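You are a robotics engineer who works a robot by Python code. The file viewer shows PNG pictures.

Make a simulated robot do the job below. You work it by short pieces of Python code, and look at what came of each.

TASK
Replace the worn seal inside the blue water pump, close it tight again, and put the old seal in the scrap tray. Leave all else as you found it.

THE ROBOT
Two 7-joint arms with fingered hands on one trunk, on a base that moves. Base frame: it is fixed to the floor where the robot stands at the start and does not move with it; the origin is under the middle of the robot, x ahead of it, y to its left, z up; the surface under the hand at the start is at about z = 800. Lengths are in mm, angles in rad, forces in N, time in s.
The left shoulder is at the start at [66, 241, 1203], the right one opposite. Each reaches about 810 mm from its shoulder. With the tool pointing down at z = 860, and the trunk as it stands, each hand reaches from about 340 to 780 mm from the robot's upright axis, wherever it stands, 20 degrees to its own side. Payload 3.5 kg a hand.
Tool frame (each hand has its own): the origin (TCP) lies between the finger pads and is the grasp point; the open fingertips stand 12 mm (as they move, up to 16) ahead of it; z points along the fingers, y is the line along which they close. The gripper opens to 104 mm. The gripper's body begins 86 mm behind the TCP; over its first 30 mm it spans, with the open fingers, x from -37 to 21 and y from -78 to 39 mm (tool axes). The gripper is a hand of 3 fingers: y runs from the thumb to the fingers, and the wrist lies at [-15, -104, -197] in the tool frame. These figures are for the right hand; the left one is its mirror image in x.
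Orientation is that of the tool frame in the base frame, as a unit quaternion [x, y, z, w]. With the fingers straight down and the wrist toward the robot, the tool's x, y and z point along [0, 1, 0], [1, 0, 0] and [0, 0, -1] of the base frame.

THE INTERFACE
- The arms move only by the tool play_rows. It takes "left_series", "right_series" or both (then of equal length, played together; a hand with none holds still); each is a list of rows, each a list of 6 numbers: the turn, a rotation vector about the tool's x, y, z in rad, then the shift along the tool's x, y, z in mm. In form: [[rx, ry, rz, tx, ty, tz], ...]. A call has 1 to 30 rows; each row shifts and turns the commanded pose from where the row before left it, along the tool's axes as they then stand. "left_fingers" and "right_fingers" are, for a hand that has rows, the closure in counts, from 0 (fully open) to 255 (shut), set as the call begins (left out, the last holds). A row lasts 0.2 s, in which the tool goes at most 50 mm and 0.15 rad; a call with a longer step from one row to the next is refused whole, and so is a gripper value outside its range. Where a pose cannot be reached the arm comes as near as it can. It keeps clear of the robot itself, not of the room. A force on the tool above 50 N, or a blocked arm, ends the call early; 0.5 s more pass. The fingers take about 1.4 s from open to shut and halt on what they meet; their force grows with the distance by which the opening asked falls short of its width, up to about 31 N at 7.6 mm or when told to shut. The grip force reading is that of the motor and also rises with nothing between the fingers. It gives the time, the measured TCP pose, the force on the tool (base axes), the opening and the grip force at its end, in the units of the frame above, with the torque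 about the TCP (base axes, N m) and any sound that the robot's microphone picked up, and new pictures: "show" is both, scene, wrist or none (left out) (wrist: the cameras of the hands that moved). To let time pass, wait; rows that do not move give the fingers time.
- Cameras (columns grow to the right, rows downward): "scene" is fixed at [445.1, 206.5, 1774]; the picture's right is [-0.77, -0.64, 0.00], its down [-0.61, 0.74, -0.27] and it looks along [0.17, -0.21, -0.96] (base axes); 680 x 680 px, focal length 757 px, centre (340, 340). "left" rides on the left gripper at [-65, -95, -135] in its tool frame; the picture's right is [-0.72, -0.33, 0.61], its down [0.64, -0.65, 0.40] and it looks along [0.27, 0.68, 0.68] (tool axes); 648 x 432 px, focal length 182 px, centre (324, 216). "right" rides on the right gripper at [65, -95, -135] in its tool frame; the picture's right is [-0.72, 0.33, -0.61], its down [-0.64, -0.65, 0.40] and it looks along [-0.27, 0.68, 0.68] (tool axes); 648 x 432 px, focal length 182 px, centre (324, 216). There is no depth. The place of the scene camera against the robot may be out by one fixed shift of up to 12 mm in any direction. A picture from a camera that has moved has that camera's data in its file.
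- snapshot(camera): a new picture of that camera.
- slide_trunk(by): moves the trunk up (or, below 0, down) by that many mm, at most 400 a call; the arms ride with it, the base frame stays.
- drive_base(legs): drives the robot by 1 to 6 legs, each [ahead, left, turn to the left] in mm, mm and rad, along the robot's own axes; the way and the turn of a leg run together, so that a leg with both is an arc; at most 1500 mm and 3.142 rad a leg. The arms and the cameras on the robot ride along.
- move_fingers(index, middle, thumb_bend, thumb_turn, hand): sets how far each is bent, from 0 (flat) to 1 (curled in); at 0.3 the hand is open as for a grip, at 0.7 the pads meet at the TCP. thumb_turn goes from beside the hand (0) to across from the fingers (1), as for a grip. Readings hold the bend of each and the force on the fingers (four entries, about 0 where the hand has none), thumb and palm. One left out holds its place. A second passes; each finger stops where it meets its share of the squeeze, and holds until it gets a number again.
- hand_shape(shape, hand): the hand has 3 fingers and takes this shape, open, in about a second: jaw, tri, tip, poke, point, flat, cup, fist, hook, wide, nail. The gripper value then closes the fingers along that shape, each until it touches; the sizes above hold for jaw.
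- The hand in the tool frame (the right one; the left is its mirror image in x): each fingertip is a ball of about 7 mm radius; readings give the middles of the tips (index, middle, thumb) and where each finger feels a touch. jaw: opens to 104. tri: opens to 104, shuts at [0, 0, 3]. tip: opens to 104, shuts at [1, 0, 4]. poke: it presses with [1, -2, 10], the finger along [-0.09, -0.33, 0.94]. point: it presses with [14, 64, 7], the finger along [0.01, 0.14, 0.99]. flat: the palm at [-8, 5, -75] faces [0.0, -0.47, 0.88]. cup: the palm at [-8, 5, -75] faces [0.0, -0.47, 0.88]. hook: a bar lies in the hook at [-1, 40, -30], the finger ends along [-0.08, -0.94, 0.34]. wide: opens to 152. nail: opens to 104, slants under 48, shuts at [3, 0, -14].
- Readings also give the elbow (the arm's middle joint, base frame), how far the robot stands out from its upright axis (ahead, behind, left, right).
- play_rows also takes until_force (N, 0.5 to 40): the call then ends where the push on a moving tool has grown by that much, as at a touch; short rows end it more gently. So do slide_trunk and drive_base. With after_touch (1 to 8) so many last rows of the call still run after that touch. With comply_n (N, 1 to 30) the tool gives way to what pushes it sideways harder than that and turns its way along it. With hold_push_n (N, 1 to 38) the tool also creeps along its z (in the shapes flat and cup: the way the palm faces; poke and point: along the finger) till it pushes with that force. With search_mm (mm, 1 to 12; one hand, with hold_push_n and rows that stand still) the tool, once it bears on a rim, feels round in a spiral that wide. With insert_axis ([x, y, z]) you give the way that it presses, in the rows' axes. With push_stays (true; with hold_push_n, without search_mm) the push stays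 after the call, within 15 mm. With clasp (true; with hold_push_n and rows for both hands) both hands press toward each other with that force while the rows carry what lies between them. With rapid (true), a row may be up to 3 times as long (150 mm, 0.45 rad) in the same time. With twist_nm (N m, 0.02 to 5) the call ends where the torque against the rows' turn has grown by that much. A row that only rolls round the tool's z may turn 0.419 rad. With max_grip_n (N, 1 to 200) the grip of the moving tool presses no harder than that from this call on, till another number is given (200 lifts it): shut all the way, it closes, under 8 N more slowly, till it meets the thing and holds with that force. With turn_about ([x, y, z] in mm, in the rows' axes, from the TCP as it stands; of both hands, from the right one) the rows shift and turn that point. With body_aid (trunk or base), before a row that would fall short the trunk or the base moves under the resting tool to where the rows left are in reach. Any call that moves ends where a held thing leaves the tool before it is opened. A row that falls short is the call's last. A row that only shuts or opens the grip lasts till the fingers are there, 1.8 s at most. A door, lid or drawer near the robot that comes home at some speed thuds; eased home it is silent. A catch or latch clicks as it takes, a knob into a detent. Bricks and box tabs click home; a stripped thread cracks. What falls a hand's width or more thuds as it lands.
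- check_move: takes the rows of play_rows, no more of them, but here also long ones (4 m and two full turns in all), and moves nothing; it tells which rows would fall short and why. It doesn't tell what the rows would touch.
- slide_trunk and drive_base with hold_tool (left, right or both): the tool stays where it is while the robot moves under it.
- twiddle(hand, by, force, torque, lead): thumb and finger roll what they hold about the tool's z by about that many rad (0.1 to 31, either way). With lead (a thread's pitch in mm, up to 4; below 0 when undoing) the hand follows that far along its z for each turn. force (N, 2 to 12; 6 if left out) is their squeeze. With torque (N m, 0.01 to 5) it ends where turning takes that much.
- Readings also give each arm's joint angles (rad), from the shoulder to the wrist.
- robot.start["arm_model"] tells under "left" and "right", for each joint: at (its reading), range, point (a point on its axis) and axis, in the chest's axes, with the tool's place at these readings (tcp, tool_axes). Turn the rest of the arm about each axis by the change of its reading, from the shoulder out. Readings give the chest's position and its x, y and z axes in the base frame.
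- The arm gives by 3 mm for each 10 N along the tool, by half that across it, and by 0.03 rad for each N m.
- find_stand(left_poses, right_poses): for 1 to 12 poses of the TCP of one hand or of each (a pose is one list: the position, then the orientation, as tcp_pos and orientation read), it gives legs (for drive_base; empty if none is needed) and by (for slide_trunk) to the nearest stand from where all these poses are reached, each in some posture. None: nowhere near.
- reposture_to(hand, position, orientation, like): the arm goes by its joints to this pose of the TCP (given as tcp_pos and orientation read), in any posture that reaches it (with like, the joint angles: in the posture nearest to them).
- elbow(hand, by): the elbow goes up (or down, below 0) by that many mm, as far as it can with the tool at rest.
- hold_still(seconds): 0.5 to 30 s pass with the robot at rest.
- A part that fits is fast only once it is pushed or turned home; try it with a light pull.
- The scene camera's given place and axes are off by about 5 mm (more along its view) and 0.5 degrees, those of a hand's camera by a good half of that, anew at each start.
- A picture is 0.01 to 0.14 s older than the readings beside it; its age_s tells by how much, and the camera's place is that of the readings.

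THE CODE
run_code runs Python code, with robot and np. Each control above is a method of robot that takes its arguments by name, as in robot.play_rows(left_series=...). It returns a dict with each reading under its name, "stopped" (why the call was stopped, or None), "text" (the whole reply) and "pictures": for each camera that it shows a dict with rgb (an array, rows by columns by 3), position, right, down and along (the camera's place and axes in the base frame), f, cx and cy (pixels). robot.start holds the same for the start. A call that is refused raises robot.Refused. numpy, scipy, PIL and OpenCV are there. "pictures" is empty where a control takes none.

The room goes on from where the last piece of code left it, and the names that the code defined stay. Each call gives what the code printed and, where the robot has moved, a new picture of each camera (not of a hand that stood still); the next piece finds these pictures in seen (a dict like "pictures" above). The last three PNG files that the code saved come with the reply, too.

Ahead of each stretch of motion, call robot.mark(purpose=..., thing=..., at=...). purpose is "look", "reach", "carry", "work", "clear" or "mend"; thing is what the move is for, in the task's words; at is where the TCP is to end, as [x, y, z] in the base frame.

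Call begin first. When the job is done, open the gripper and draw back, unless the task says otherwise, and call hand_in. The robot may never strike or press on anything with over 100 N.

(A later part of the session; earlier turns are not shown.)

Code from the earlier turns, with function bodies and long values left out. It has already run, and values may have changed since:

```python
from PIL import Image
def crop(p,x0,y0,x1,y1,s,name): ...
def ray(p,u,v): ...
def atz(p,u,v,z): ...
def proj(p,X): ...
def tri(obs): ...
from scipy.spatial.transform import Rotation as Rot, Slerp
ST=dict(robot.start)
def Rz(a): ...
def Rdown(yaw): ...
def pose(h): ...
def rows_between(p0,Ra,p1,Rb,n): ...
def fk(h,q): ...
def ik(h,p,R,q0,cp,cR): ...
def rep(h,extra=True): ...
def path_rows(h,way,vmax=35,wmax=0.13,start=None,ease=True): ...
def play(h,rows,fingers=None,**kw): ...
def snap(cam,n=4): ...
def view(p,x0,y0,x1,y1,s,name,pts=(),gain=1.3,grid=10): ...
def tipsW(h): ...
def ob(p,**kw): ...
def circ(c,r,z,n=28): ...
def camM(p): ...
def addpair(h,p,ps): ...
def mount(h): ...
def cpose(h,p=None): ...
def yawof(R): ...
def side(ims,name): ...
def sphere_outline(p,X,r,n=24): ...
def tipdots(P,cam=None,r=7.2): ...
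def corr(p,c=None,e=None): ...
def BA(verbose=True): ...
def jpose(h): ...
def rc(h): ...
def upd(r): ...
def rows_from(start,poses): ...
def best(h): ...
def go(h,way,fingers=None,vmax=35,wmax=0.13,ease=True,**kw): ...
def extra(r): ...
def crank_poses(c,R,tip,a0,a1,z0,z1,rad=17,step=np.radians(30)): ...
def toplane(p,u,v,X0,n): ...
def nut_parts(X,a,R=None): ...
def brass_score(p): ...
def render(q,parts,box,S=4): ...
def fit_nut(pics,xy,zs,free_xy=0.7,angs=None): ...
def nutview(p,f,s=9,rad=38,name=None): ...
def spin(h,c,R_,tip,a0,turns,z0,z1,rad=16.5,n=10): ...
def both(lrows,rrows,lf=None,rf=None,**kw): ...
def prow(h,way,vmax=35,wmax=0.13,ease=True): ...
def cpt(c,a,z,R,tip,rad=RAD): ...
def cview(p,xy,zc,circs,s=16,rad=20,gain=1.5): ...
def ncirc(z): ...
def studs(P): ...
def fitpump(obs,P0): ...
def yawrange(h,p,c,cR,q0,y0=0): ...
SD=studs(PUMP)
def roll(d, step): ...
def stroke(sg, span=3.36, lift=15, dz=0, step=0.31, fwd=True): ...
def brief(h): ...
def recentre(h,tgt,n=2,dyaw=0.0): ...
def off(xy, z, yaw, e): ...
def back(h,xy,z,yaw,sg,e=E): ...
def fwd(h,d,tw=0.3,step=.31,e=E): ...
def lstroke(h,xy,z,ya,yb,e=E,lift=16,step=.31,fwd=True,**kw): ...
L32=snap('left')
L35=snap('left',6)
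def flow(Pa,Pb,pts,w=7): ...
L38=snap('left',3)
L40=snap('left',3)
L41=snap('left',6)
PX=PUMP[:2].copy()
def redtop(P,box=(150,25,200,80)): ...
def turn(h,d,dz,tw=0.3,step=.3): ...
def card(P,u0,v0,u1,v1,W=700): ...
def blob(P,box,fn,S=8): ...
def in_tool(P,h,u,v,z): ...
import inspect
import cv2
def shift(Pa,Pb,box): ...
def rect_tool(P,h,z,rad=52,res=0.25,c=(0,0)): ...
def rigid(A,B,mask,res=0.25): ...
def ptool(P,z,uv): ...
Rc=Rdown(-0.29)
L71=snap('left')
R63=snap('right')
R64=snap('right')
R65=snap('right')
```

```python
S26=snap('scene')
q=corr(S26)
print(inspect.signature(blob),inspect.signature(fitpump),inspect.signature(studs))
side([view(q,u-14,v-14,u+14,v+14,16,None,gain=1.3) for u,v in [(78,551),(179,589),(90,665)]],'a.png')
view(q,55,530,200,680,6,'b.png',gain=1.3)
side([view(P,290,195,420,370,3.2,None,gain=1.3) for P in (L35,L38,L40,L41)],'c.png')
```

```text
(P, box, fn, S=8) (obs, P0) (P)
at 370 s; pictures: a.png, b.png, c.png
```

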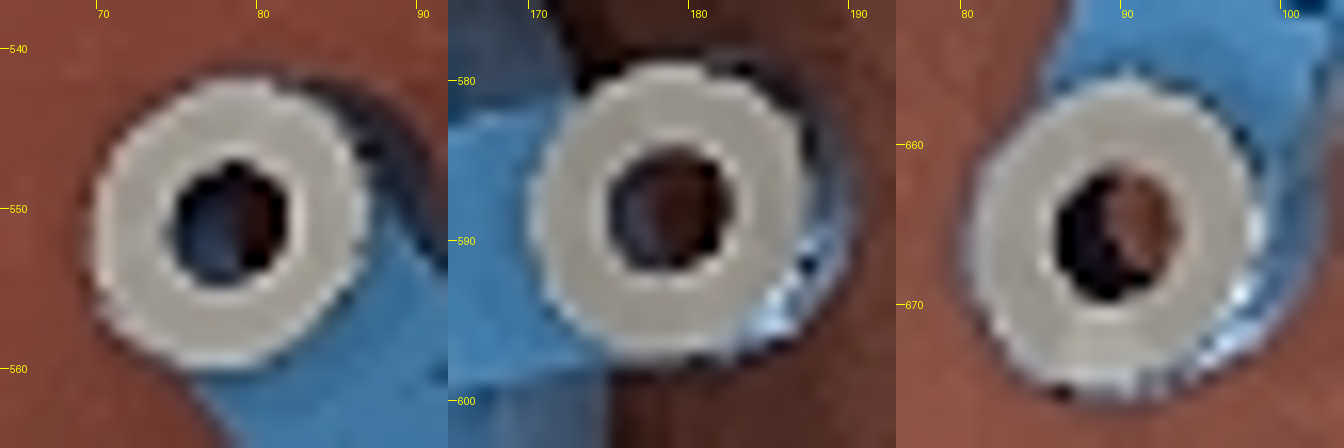

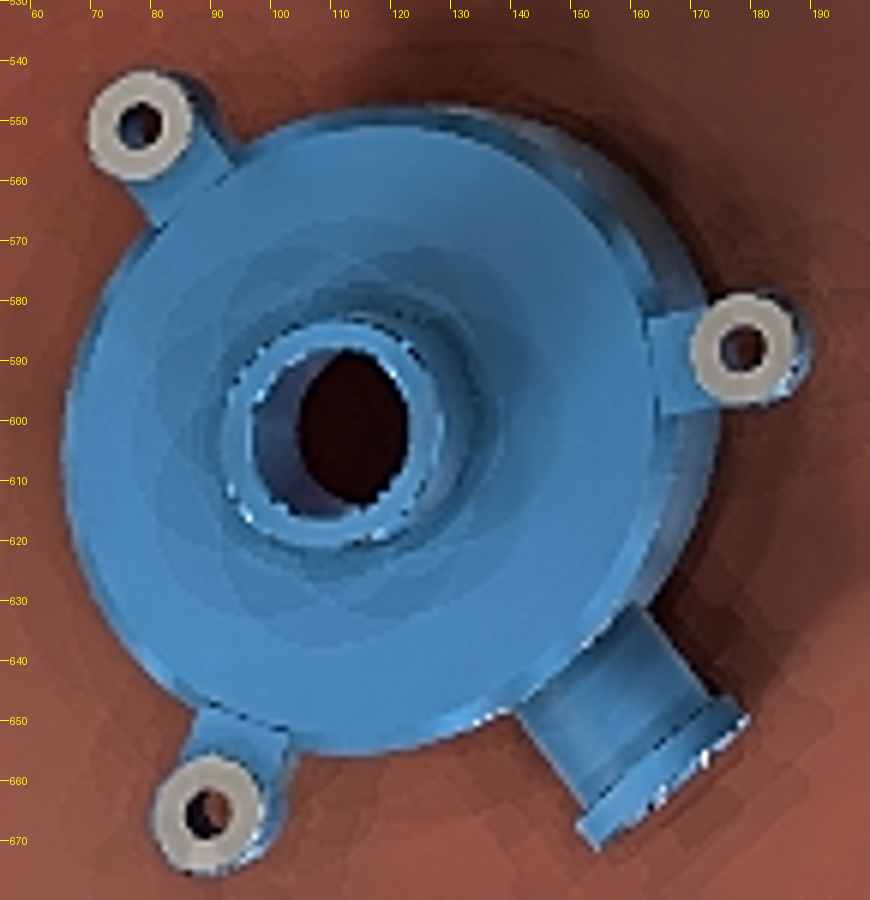

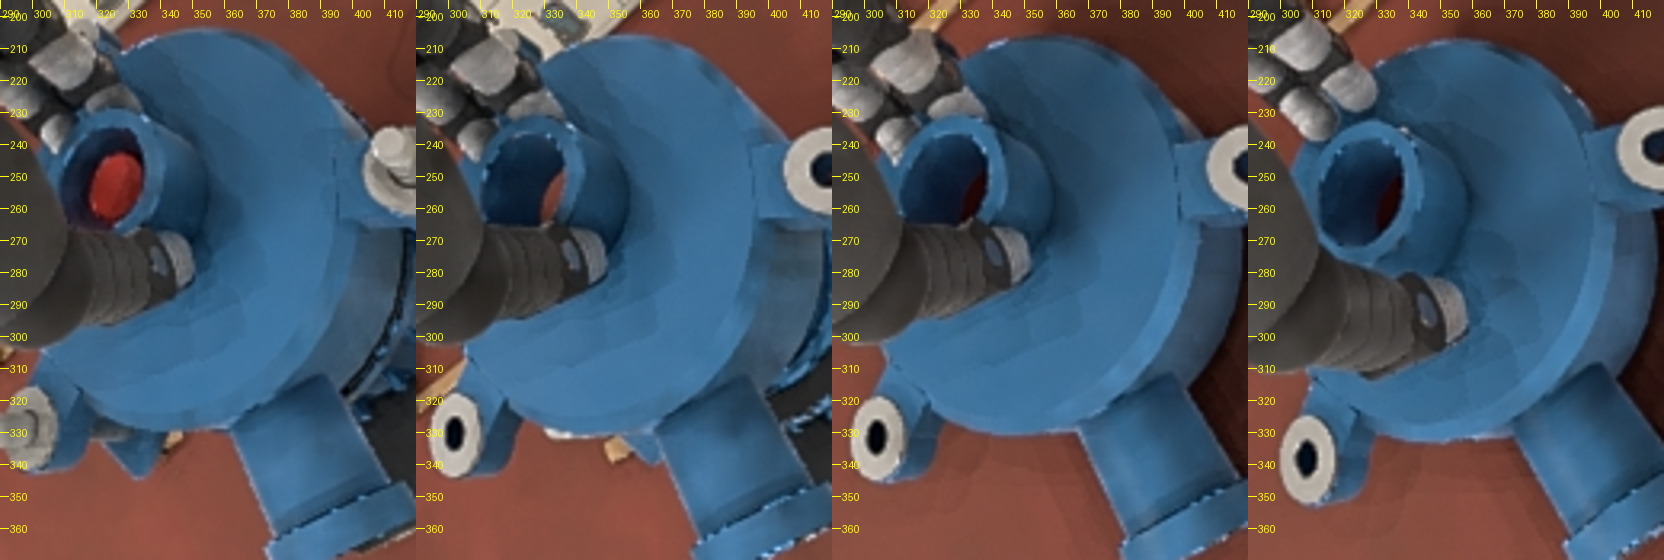

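```python
zW=998.7-150
Wc=np.array([atz(q,u,v,zW)[:2] for u,v in [(78.3,551.0),(178.8,588.0),(89.6,665.4)]])
def tripose(W):
    S0=np.array([SD[k][:2] for k in 'ABC']);S0c=S0-S0.mean(0);c=W.mean(0);Wd=W-c
    th=np.arctan2((S0c[:,0]*Wd[:,1]-S0c[:,1]*Wd[:,0]).sum(),(S0c*Wd).sum()); Rm=np.array([[np.cos(th),-np.sin(th)],[np.sin(th),np.cos(th)]])
    return c,th,np.linalg.norm(Wd)/np.linalg.norm(S0c),Wd-S0c@Rm.T
c,th,s_,res=tripose(Wc);print(Wc,c,np.degrees(th),s_,res)
print('boss',atz(q,110.3,602.2,870))
q41=corr(L41,e=np.zeros(6));p41=cpose('left',L41)
print('L41',p41[0],yawof(p41[1]),atz(q41,326.5,252.5,870),atz(q41,308,338.5,zW))
q35=corr(L35,e=np.zeros(6));print('L35 boss in tool',in_tool(L35,'left',323.5,250,1012.5-1019.4), 'L41',in_tool(L41,'left',326.5,252.5,863-870))
side([view(P,300,220,360,285,12,None,gain=1.3) for P in (L35,L41)],'a.png')
```

```text
[[682.3 411.8]
 [562.3 366.3]
 [583.2 492.6]] [609.3 423.6] 6.736556276324247 0.9957248768790329 [[-0.3  0.2]
 [ 0.1  0.2]
 [ 0.2 -0.4]]
boss [609.  423.8 870. ]
L41 [609.3 419.  862.9] -0.278140560361009 [605.5 418.2 870. ] [580.2 488.3 848.7]
L35 boss in tool [ 0.1  0.9 -6.9] L41 [-1.7 -3.3 -7. ]
at 370 s; pictures: a.png
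```

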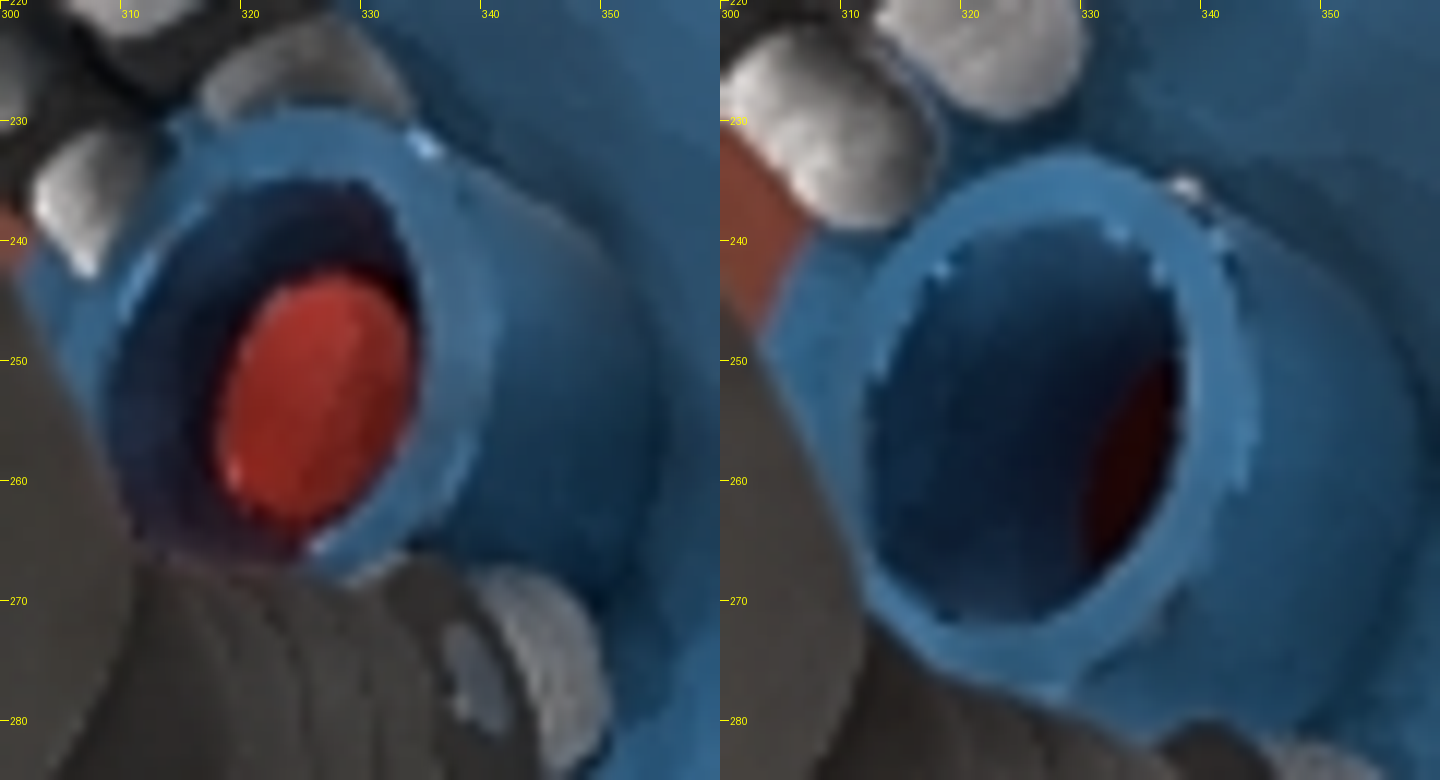

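```python
robot.mark(purpose='clear',thing='red cap',at=[562,114,1050])
r=play('left',[[0,0,0,0,0,0.8],[0]*6],fingers=160)
Rg=Rdown(-0.17); cc=np.array([607.5,420.5]); tg=np.r_[cc,862.5]-Rg@[1.5,0,0]
robot.mark(purpose='reach',thing='pump cover',at=tg.tolist())
r=go('left',[([562,114,1040],Rc),([566,140,1055],Rc),([590,300,1040],Rdown(-.22)),([tg[0],405,960],Rg),(tg+[0,0,40],Rg)],fingers=60,vmax=42)
upd(robot.hand_shape(shape='jaw',hand='left'))
brief('left')
L72=snap('left');S27=snap('scene')
a=cview(L72,cc,865,[(20,869.4,'red'),(14.5,869.4,'red')],s=11,rad=35)
side([a,view(corr(S27),265,355,365,455,7,None,gain=1.3)],'a.png')
```

```text
t=375.9 p=[606.3 418.9 902.3] yaw=-0.17 F=[-0.3, -0.7, 0.3] Tz=0.0 ff=[0.1, 0.0, 0.0, 0.1, 0.0, 0.0] tips=[[-5.5, 57.8, 3.7], [0.4, -59.3, 1.5]] touch=None q=[1.895, 1.241, -2.162, 1.641, 1.372, -0.539, 0.367] stop=None
at 376 s; pictures: scene, left, a.png
```

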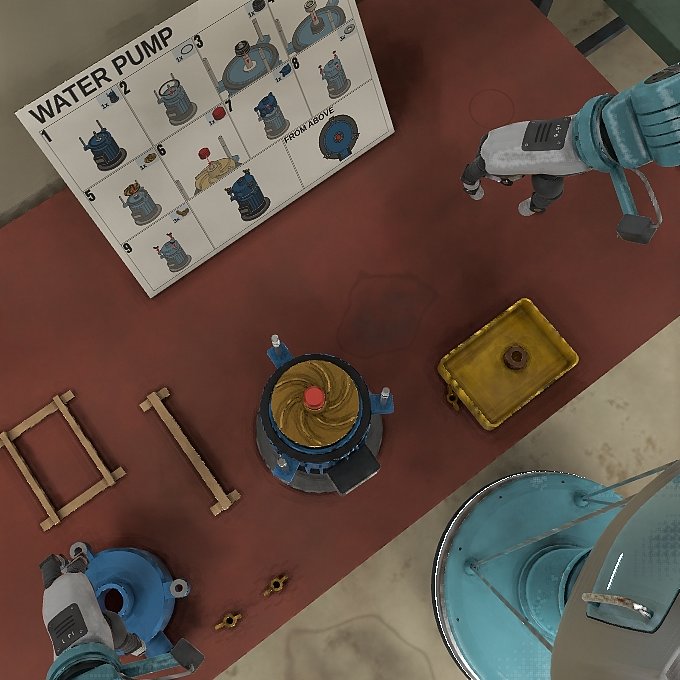

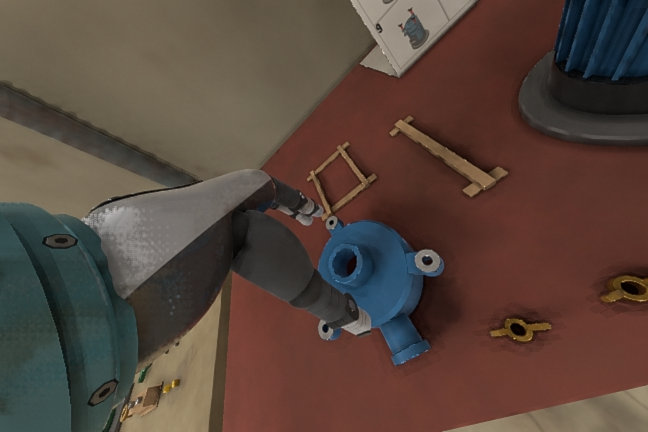

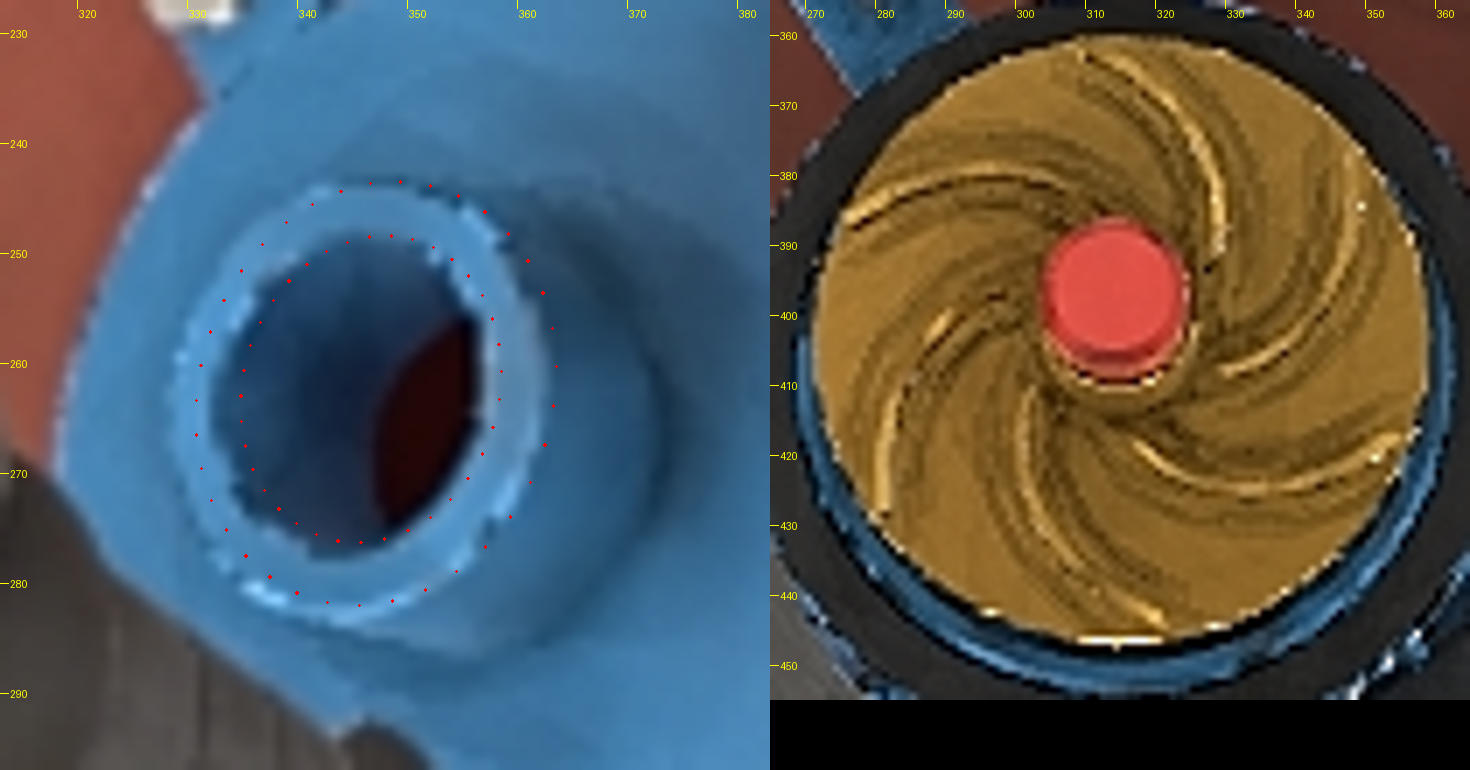

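```python
p,R=best('left')
for zt in (869,870,871): print(zt,in_tool(L72,'left',345.0,263.2,p[2]-zt))
print('L35',[in_tool(L35,'left',322.3,251.5,z) for z in (-6,-7,-8)])
print('L32 pose',L32['pose'][0])
side([view(L72,u-20,v-20,u+20,v+20,10,None,gain=1.1) for u,v in [(331,223),(428,261),(325,330)]],'a.png')
side([view(L35,u-22,v-22,u+22,v+22,10,None,gain=1.1) for u,v in [(420,247),(298,331)]]+[view(L38,u-22,v-22,u+22,v+22,10,None,gain=1.1) for u,v in [(420,247)]],'b.png')
```

```text
869 [ 3.8  0.3 33.3]
870 [ 3.4 -0.3 32.3]
871 [ 3.  -0.8 31.3]
L35 [array([ 2.3,  1.1, -6. ]), array([ 1.8,  0.4, -7. ]), array([ 1.2, -0.4, -8. ])]
L32 pose [ 560.3  111.9 1060.6]
at 376 s; pictures: a.png, b.png
```

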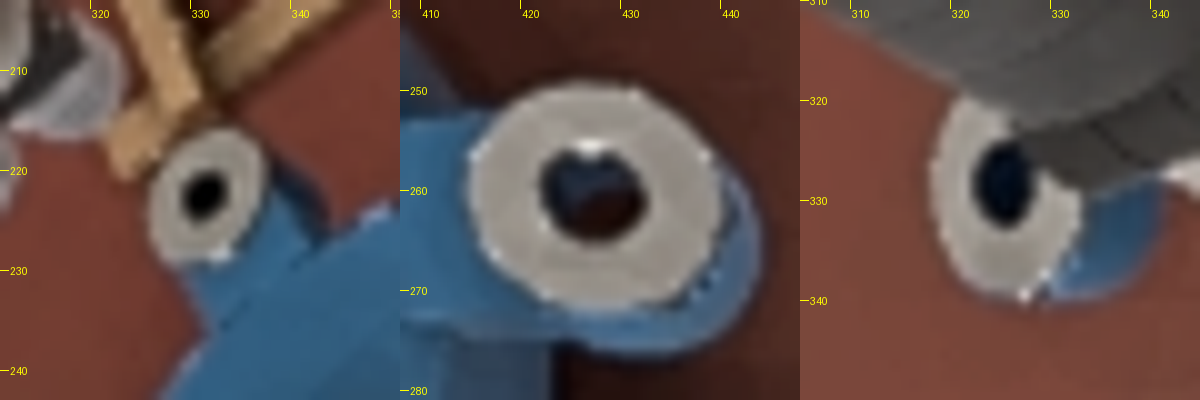

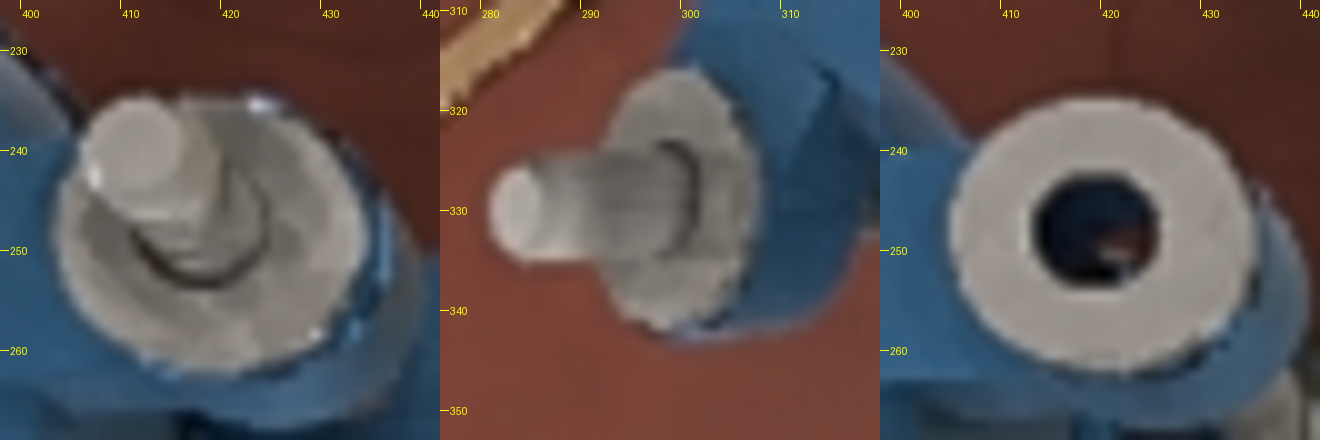

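```python
p,R=best('left')
def cover_fit(P,uv,z0):
    t,Rp=cpose('left',P)
    out=[]
    for z in z0+np.array([-2.,0,2]):
        W=np.array([(Rp@in_tool(P,'left',u,v,z))[:2] for u,v in uv]); c,th,s_,res=tripose(W)
        out.append((z,np.round(Rp.T@np.r_[c,0],1)[:2].tolist(),round(np.degrees(th-yawof(Rp)),2),round(s_,4),np.round(np.abs(res).max(),2)))
    return out
for o in cover_fit(L72,[(331.5,222.5),(427.4,260.5),(325.4,328.5)],p[2]-848.7):print(o)
print(p,yawof(R))
B35=in_tool(L35,'left',418.6,248.2,13.8);C35=in_tool(L35,'left',299,328.8,13.8);print(B35,C35,np.linalg.norm(B35-C35),np.degrees(np.arctan2(*(C35-B35)[:2])))
B=in_tool(L72,'left',427.4,260.5,53.6);C=in_tool(L72,'left',325.4,328.5,53.6);print(B,C,np.linalg.norm(B-C),np.degrees(np.arctan2(*(C-B)[:2])))
B=in_tool(L38,'left',419.6,248.0,15.3);C=in_tool(L38,'left',302,330.3,15.3);print(B,C,np.linalg.norm(B-C),np.degrees(np.arctan2(*(C-B)[:2])))
```

```text
(np.float64(51.558445047378086), [2.4, 0.1], np.float64(16.48), np.float64(0.9755), np.float64(2.0))
(np.float64(53.558445047378086), [3.1, 1.1], np.float64(16.48), np.float64(0.9863), np.float64(1.25))
(np.float64(55.558445047378086), [3.9, 2.2], np.float64(16.48), np.float64(0.9971), np.float64(0.5))
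[606.3 418.9 902.3] -0.17173149966021234
[-62.2 -37.1  13.8] [ 66.2 -35.7  13.8] 128.38519119279758 89.38727952583328
[-60.4 -35.2  53.6] [ 66.1 -36.   53.6] 126.45879424354166 90.35433963831575
[-62.8 -36.8  15.3] [ 64.4 -37.8  15.3] 127.18630892735925 90.45163919183814
at 376 s; pictures: none, as the robot has not moved
```

```python
p,R=best('left'); t=p+R@[2.0,1.0,0]; t[2]=860.2
r=go('left',[(t+[0,0,14],Rg),(t+[0,0,6],Rg)],vmax=14,fingers=135)
r=go('left',[(t,Rg)],vmax=3,until_force=3,ease=False)
brief('left')
L73=snap('left')
side([view(P,300,220,360,285,12,None,gain=1.3) for P in (L73,L35)],'a.png')
```

```text
t=378.3 p=[606.9 420.3 860.3] yaw=-0.17 F=[-0.6, 0.0, -0.6] Tz=0.0 ff=[0.0, 0.0, 0.0, 0.0, 0.1, 0.1] tips=[[-5.6, 32.3, 4.1], [0.3, -31.6, 2.4]] touch=None q=[1.78, 1.19, -2.168, 1.573, 1.325, -0.426, 0.408] stop=None
at 378 s; pictures: scene, left, a.png
```

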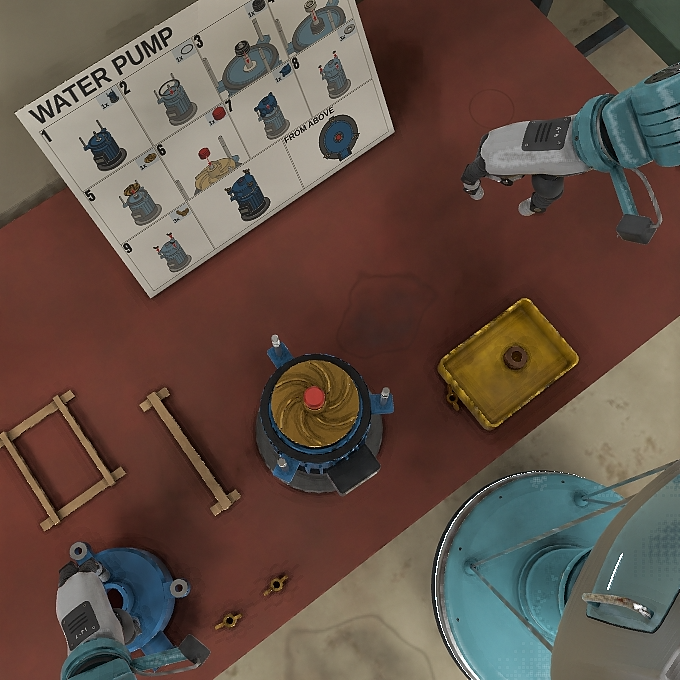

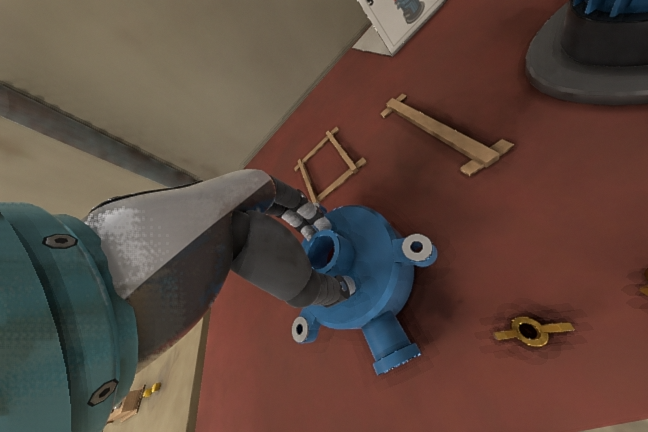

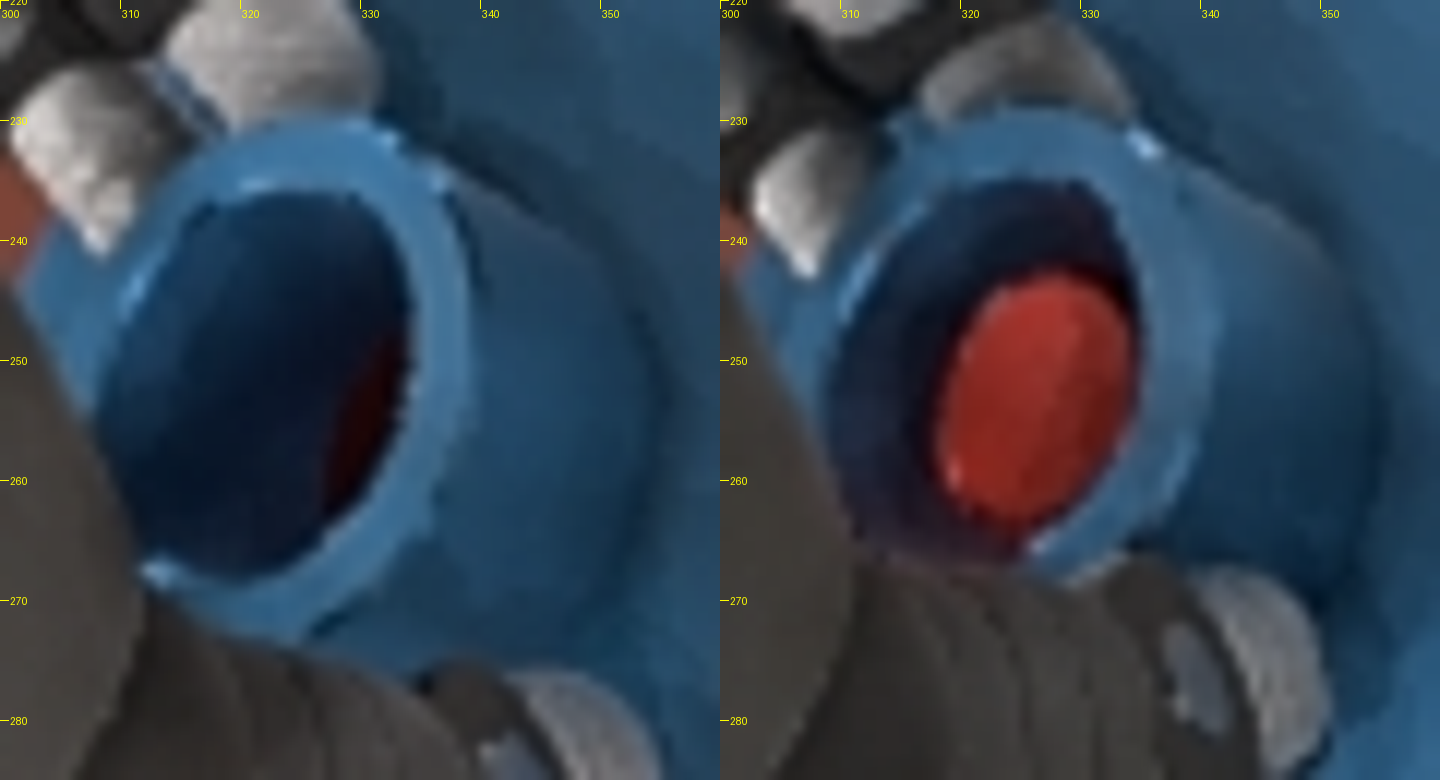

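```python
r=play('left',[[0]*6]*4,fingers=255,max_grip_n=30)
brief('left');print(ST['left_finger_force'],ST['left_fingertips'])
L74=snap('left')
robot.mark(purpose='carry',thing='pump cover',at=[561.5,112,1012.5])
r=play('left',[[0,0,0,0,0,-d] for d in (2,3,3,4,5,5)])
brief('left');print(ST['left_finger_force'],ST['left_fingertips'])
L75=snap('left')
side([view(P,285,195,445,380,3.3,None,gain=1.3) for P in (L74,L75,L38)],'a.png')
```

```text
t=380.1 p=[606.6 420.5 860.1] yaw=-0.17 F=[-0.4, -1.0, -1.0] Tz=-0.07 ff=[16.1, 10.8, 0.0, 0.0, 27.9, 0.1] tips=[[-7.1, 24.5, 4.5], [-0.6, -22.5, 3.0]] touch=[[-4.6, 20.3, 3.9], [9.8, 22.3, 3.3], [-0.7, -18.0, 3.2]] q=[1.78, 1.192, -2.168, 1.573, 1.326, -0.426, 0.407] stop=None
29.5 [[-7.1, 24.5, 4.5], [10.7, 25.8, 3.3], [-0.6, -22.5, 3.0]]
t=382.5 p=[607.6 419.7 881.6] yaw=-0.17 F=[-0.5, -0.6, -14.8] Tz=0.01 ff=[14.7, 8.5, 0.1, 0.0, 23.7, 0.1] tips=[[-7.1, 24.5, 4.5], [-1.3, -23.5, 3.3]] touch=[[-3.6, 19.8, 4.2], [11.4, 21.3, 3.7], [-0.1, -18.3, 3.2]] q=[1.826, 1.223, -2.142, 1.614, 1.342, -0.494, 0.389] stop=None
29.7 [[-7.1, 24.5, 4.5], [10.7, 25.8, 3.3], [-1.3, -23.5, 3.3]]
at 382 s; pictures: scene, left, a.png
```

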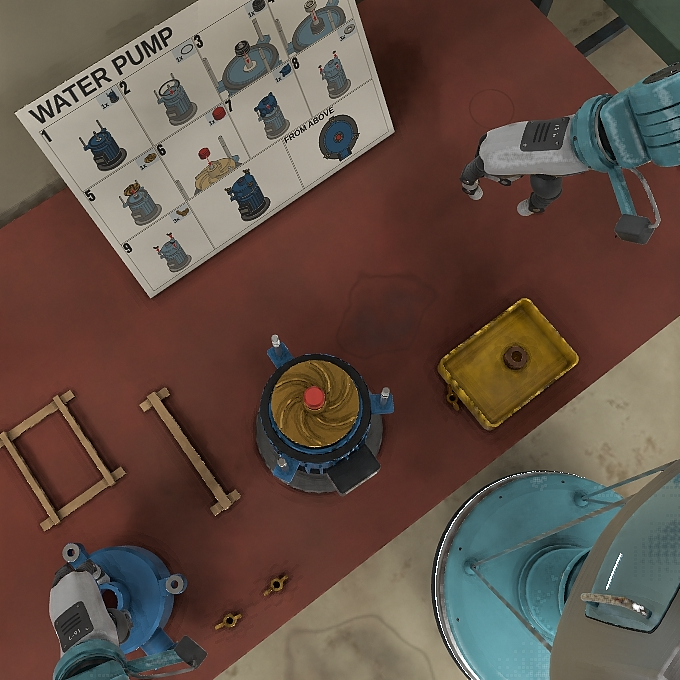

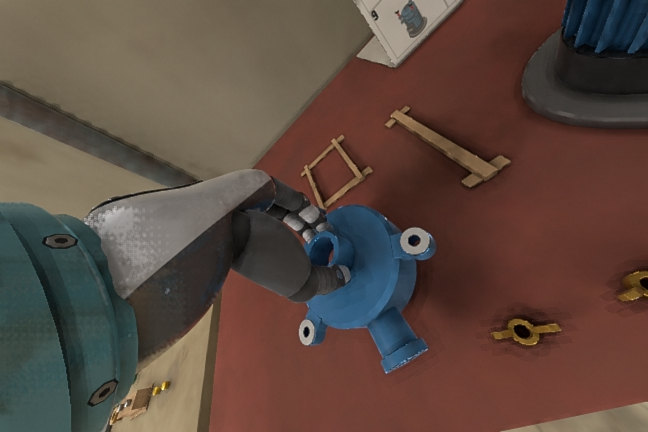

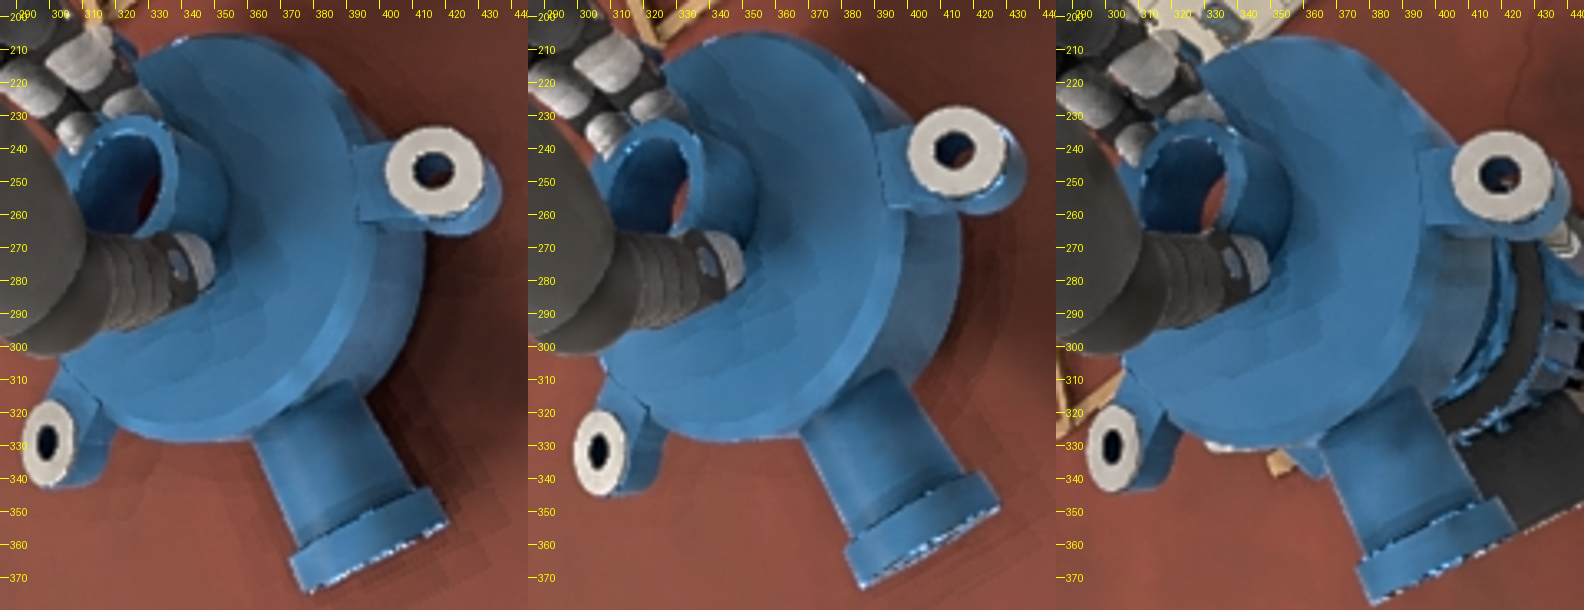

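```python
L76=snap('left');S28=snap('scene')
print(shift(L75,L76,(396,222,434,262)),shift(L75,L76,(294,316,320,348)))
def wcent(P,u,v,rad,thr=None):
    # centre of a washer: ellipse fitted to the outer edge of the grey ring
    S=8;x0,y0=int(u-rad),int(v-rad)
    im=np.asarray(Image.fromarray(P['rgb']).crop((x0,y0,x0+2*rad,y0+2*rad)).resize((2*rad*S,2*rad*S),Image.BICUBIC)).astype(float)
    g=np.minimum(im[...,0],im[...,2]); th=thr or (np.percentile(g,90)+np.percentile(g,25))/2
    m=(g>th).astype(np.uint8); cs,_=cv2.findContours(m,cv2.RETR_EXTERNAL,cv2.CHAIN_APPROX_NONE)
    c=max(cs,key=cv2.contourArea)[:,0,:].astype(np.float32)
    for i in range(4):
        (ex,ey),(a,b),an=cv2.fitEllipse(c);an_=np.radians(an);d=c-[ex,ey]
        rr=np.hypot((d[:,0]*np.cos(an_)+d[:,1]*np.sin(an_))/(a/2),(-d[:,0]*np.sin(an_)+d[:,1]*np.cos(an_))/(b/2))
        e=np.abs(rr-1);c=c[e<=max(np.percentile(e,85),0.01)]
    return np.array([x0+(ex+.5)/S,y0+(ey+.5)/S]),np.round([a/S,b/S,an],1)
for P in (L74,L75,L76):
    print([wcent(P,u,v,r_) for u,v,r_ in [(416,244,24),(303,330,20)]])
print([wcent(S26,u,v,13) for u,v in [(78,551),(179,588),(90,665)]])
print([wcent(S28,u,v,13) for u,v in [(71,552),(174,583)]])
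side([view(S28,u-14,v-14,u+14,v+14,16,None,gain=1.3) for u,v in [(71,552),(174,583)]],'a.png')
```

```text
([-0.0, 0.0], 1.0) ([0.0, -0.0], 1.0)
[(array([416.8, 247.3]), array([27.1, 30.3, 97.1])), (array([299.6, 329.8]), array([15.8, 26.6,  3. ]))]
[(array([415. , 240.9]), array([27. , 30.1, 81.9])), (array([306.7, 332.3]), array([15.5, 26. ,  0.5]))]
[(array([415. , 240.9]), array([27. , 30.1, 81.9])), (array([306.7, 332.3]), array([15.5, 26. ,  0.4]))]
[(array([ 78.3, 551. ]), array([16.4, 18.7, 34.8])), (array([179.5, 588.6]), array([ 18.7,  19.5, 111.8])), (array([ 89.9, 666.1]), array([18.7, 19.7,  7.9]))]
[(array([ 70.9, 552.6]), array([16.5, 19.4, 16.4])), (array([175.2, 584.7]), array([ 19.1,  19.7, 125.6]))]
at 382 s; pictures: a.png
```

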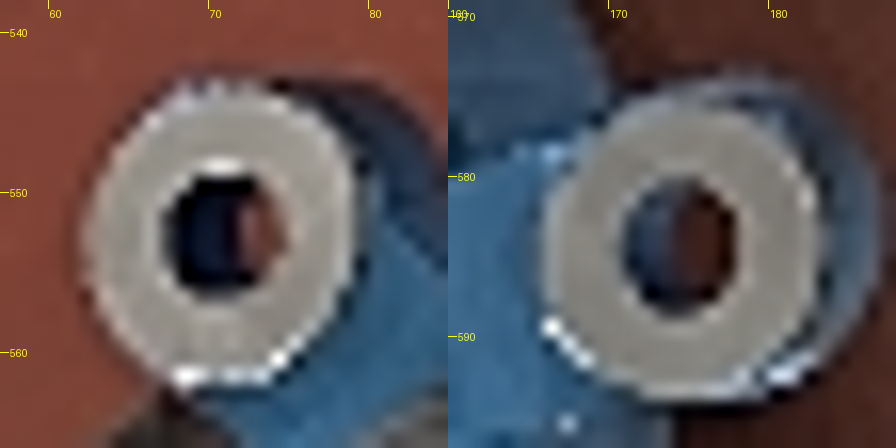

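```python
from scipy.optimize import least_squares
S0=np.array([SD[k][:2] for k in 'ABC']);S0c=np.c_[S0-S0.mean(0),np.zeros(3)]   # cover frame = seated heading, origin in the washers' top plane
def camtool(P,h):
    t,R=cpose(h,P);q=corr(P,e=np.zeros(6));q2=dict(q);q2['position']=R.T@(q['position']-t)
    for k in('right','down','along'):q2[k]=R.T@q[k]
    return q2
QL=camtool(L74,'left')
def cov_pts(x,pts):  # x: cover origin in the tool frame, and rotation (base-like axes at yaw -0.285)
    return x[:3]+(pts@Rot.from_rotvec(x[3:]).as_matrix().T)@Rdown(-0.285)
def bosscent(P):
    return None
side([view(P,300,222,350,275,13,None,gain=1.3) for P in (L74,L75)],'a.png')
side([view(P,368,335,432,380,11,None,gain=1.3) for P in (L74,L75)],'b.png')
```

```text
at 382 s; pictures: a.png, b.png
```

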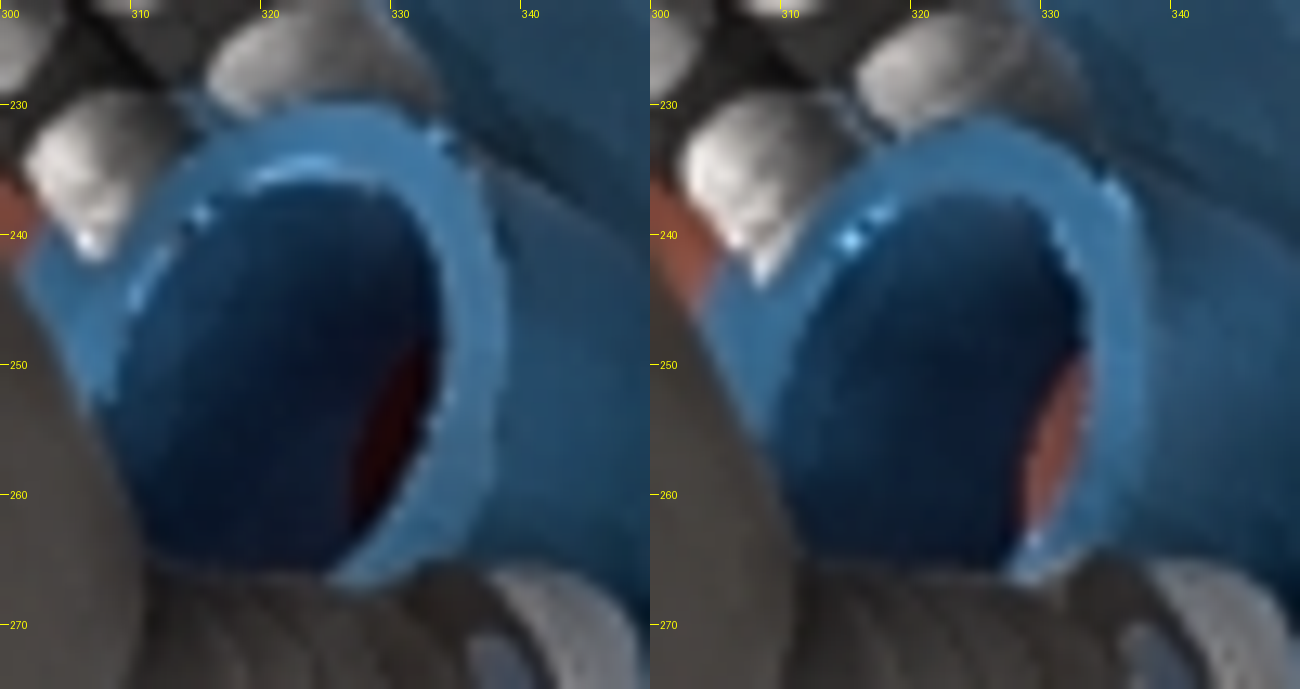

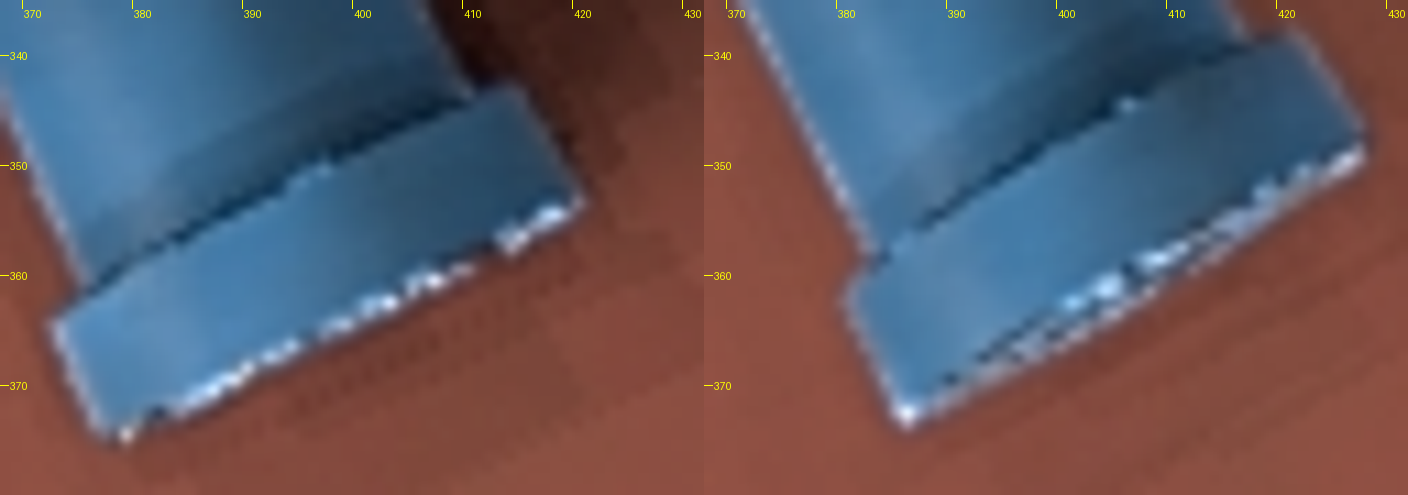

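```python
uv0=[(416.8,247.3),(299.6,329.8),(321.3,252),(372.3,364),(415.2,342.3),(377.5,375.3),(421.3,353.7)]
zz=[13.6,13.6,-7,33,33,33,33]
X0=np.array([in_tool(L74,'left',u,v,z) for (u,v),z in zip(uv0,zz)]);print(X0)
uv1=np.array([(415,240.9),(306.7,332.3),(321.5,253),(380.6,361.5),(422,337.8),(386.3,374),(428.5,348.7)])
wt=np.array([3,3,1.5,1,1,1,1])[:,None]
ctr=np.array([2.5,0.3,13.6])
def mv(x,X): return ctr+x[:3]+(X-ctr)@Rot.from_rotvec(x[3:]).as_matrix().T
pA,RA=np.array([606.75,420.4,860.2]),Rdown(-0.17);pB,RB=best('left')
qs=corr(S28)
XA=np.array([RA.T@(atz(qs,u,v,846.6)-pA) for u,v in [(78.3,551.0),(178.8,588.0)]])
def f(x,ws=1.5):
    e=((proj(QL,mv(x,X0))-uv1)*wt).ravel()
    e2=(proj(qs,pB+mv(x,XA)@RB.T)-np.array([(70.7,552.6),(174.2,584.2)])).ravel()*ws
    return np.r_[e,e2]
for ws in (0,1.5):
    s=least_squares(f,np.zeros(6),args=(ws,));print(s.x[:3].round(2).tolist(),np.degrees(s.x[3:]).round(2).tolist(),np.round(s.fun,1).tolist())
print(RB[:,2].round(4).tolist(),np.degrees(Rot.from_matrix(RA.T@RB).as_rotvec()).round(2).tolist())
```

```text
[[-61.7 -35.9  13.6]
 [ 65.5 -36.9  13.6]
 [  2.9   0.6  -7. ]
 [ 19.5 -81.2  33. ]
 [-18.3 -81.7  33. ]
 [ 19.1 -88.2  33. ]
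 [-17.9 -88.4  33. ]]
[-0.65, -0.37, 1.15] [0.6, -4.51, -2.79] [0.2, -0.1, 0.1, -0.0, -0.1, 0.3, -0.1, 0.8, -0.5, -0.3, 0.0, -0.5, -0.1, 0.1, 0.0, -0.0, -0.0, 0.0]
[-0.53, -0.24, 1.61] [0.78, -4.13, -2.98] [0.2, -0.2, -0.1, 0.3, 0.3, 0.2, -0.1, 0.8, -0.5, -0.6, 0.1, -0.6, -0.1, -0.3, 0.3, -0.4, -0.3, 0.9]
[-0.0013, -0.0023, -1.0] [0.05, -0.14, 0.08]
at 382 s; pictures: none, as the robot has not moved
```

```python
xg=np.r_[-0.6,-0.3,1.4,np.radians([0.7,-4.3,-2.9])]
def tool_for(xg,c,psi=-0.29):
    Rt=Rdown(psi)@Rot.from_rotvec(xg[3:]).as_matrix().T
    return np.array(c,float)-Rt@(ctr+xg[:3]),Rt
th_,Rh=tool_for(xg,[*PX,1042]);print(th_,yawof(Rh))
p,R=best('left'); sl=Slerp([0,1],Rot.from_matrix([R,Rh]))
way=[([604,412,960],sl(.15).as_matrix()),([596,370,1060],sl(.4).as_matrix()),([585,290,1094],sl(.65).as_matrix()),(th_+[1,14,37],Rh),(th_+[0,0,30],Rh),(th_,Rh)]
rows=prow('left',way,vmax=22);print(len(rows),robot.check_move(left_series=rows)['text'].split('\n')[0])
robot.mark(purpose='carry',thing='pump cover',at=(th_-[0,0,43]).tolist())
r=play('left',rows)
brief('left');print(ST['left_finger_force'],ST['left_fingertips'])
L77=snap('left');S29=snap('scene');R66=snap('right')
side([view(P,285,195,455,385,3.3,None,gain=1.3) for P in (L77,L75)],'a.png')
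view(R66,90,0,270,150,7,'b.png',gain=1.3)
```

```text
[ 560.9  110.5 1056.8] -0.34102717255521775
24 every row is in reach
t=387.8 p=[ 561.6  109.1 1055.4] yaw=-0.34 F=[0.9, -0.1, -15.6] Tz=-0.04 ff=[13.6, 9.9, 0.0, 0.0, 24.6, 0.0] tips=[[-6.9, 22.5, 3.3], [-1.3, -23.5, 3.3]] touch=[[-4.5, 19.1, 3.3], [10.1, 21.4, 3.2], [-0.5, -18.6, 3.1]] q=[2.091, 0.674, -1.862, 2.089, 1.171, -1.145, 1.183] stop=None
29.9 [[-6.9, 22.5, 3.3], [9.7, 25.7, 3.9], [-1.3, -23.5, 3.3]]
at 388 s; pictures: scene, left, a.png, b.png
```

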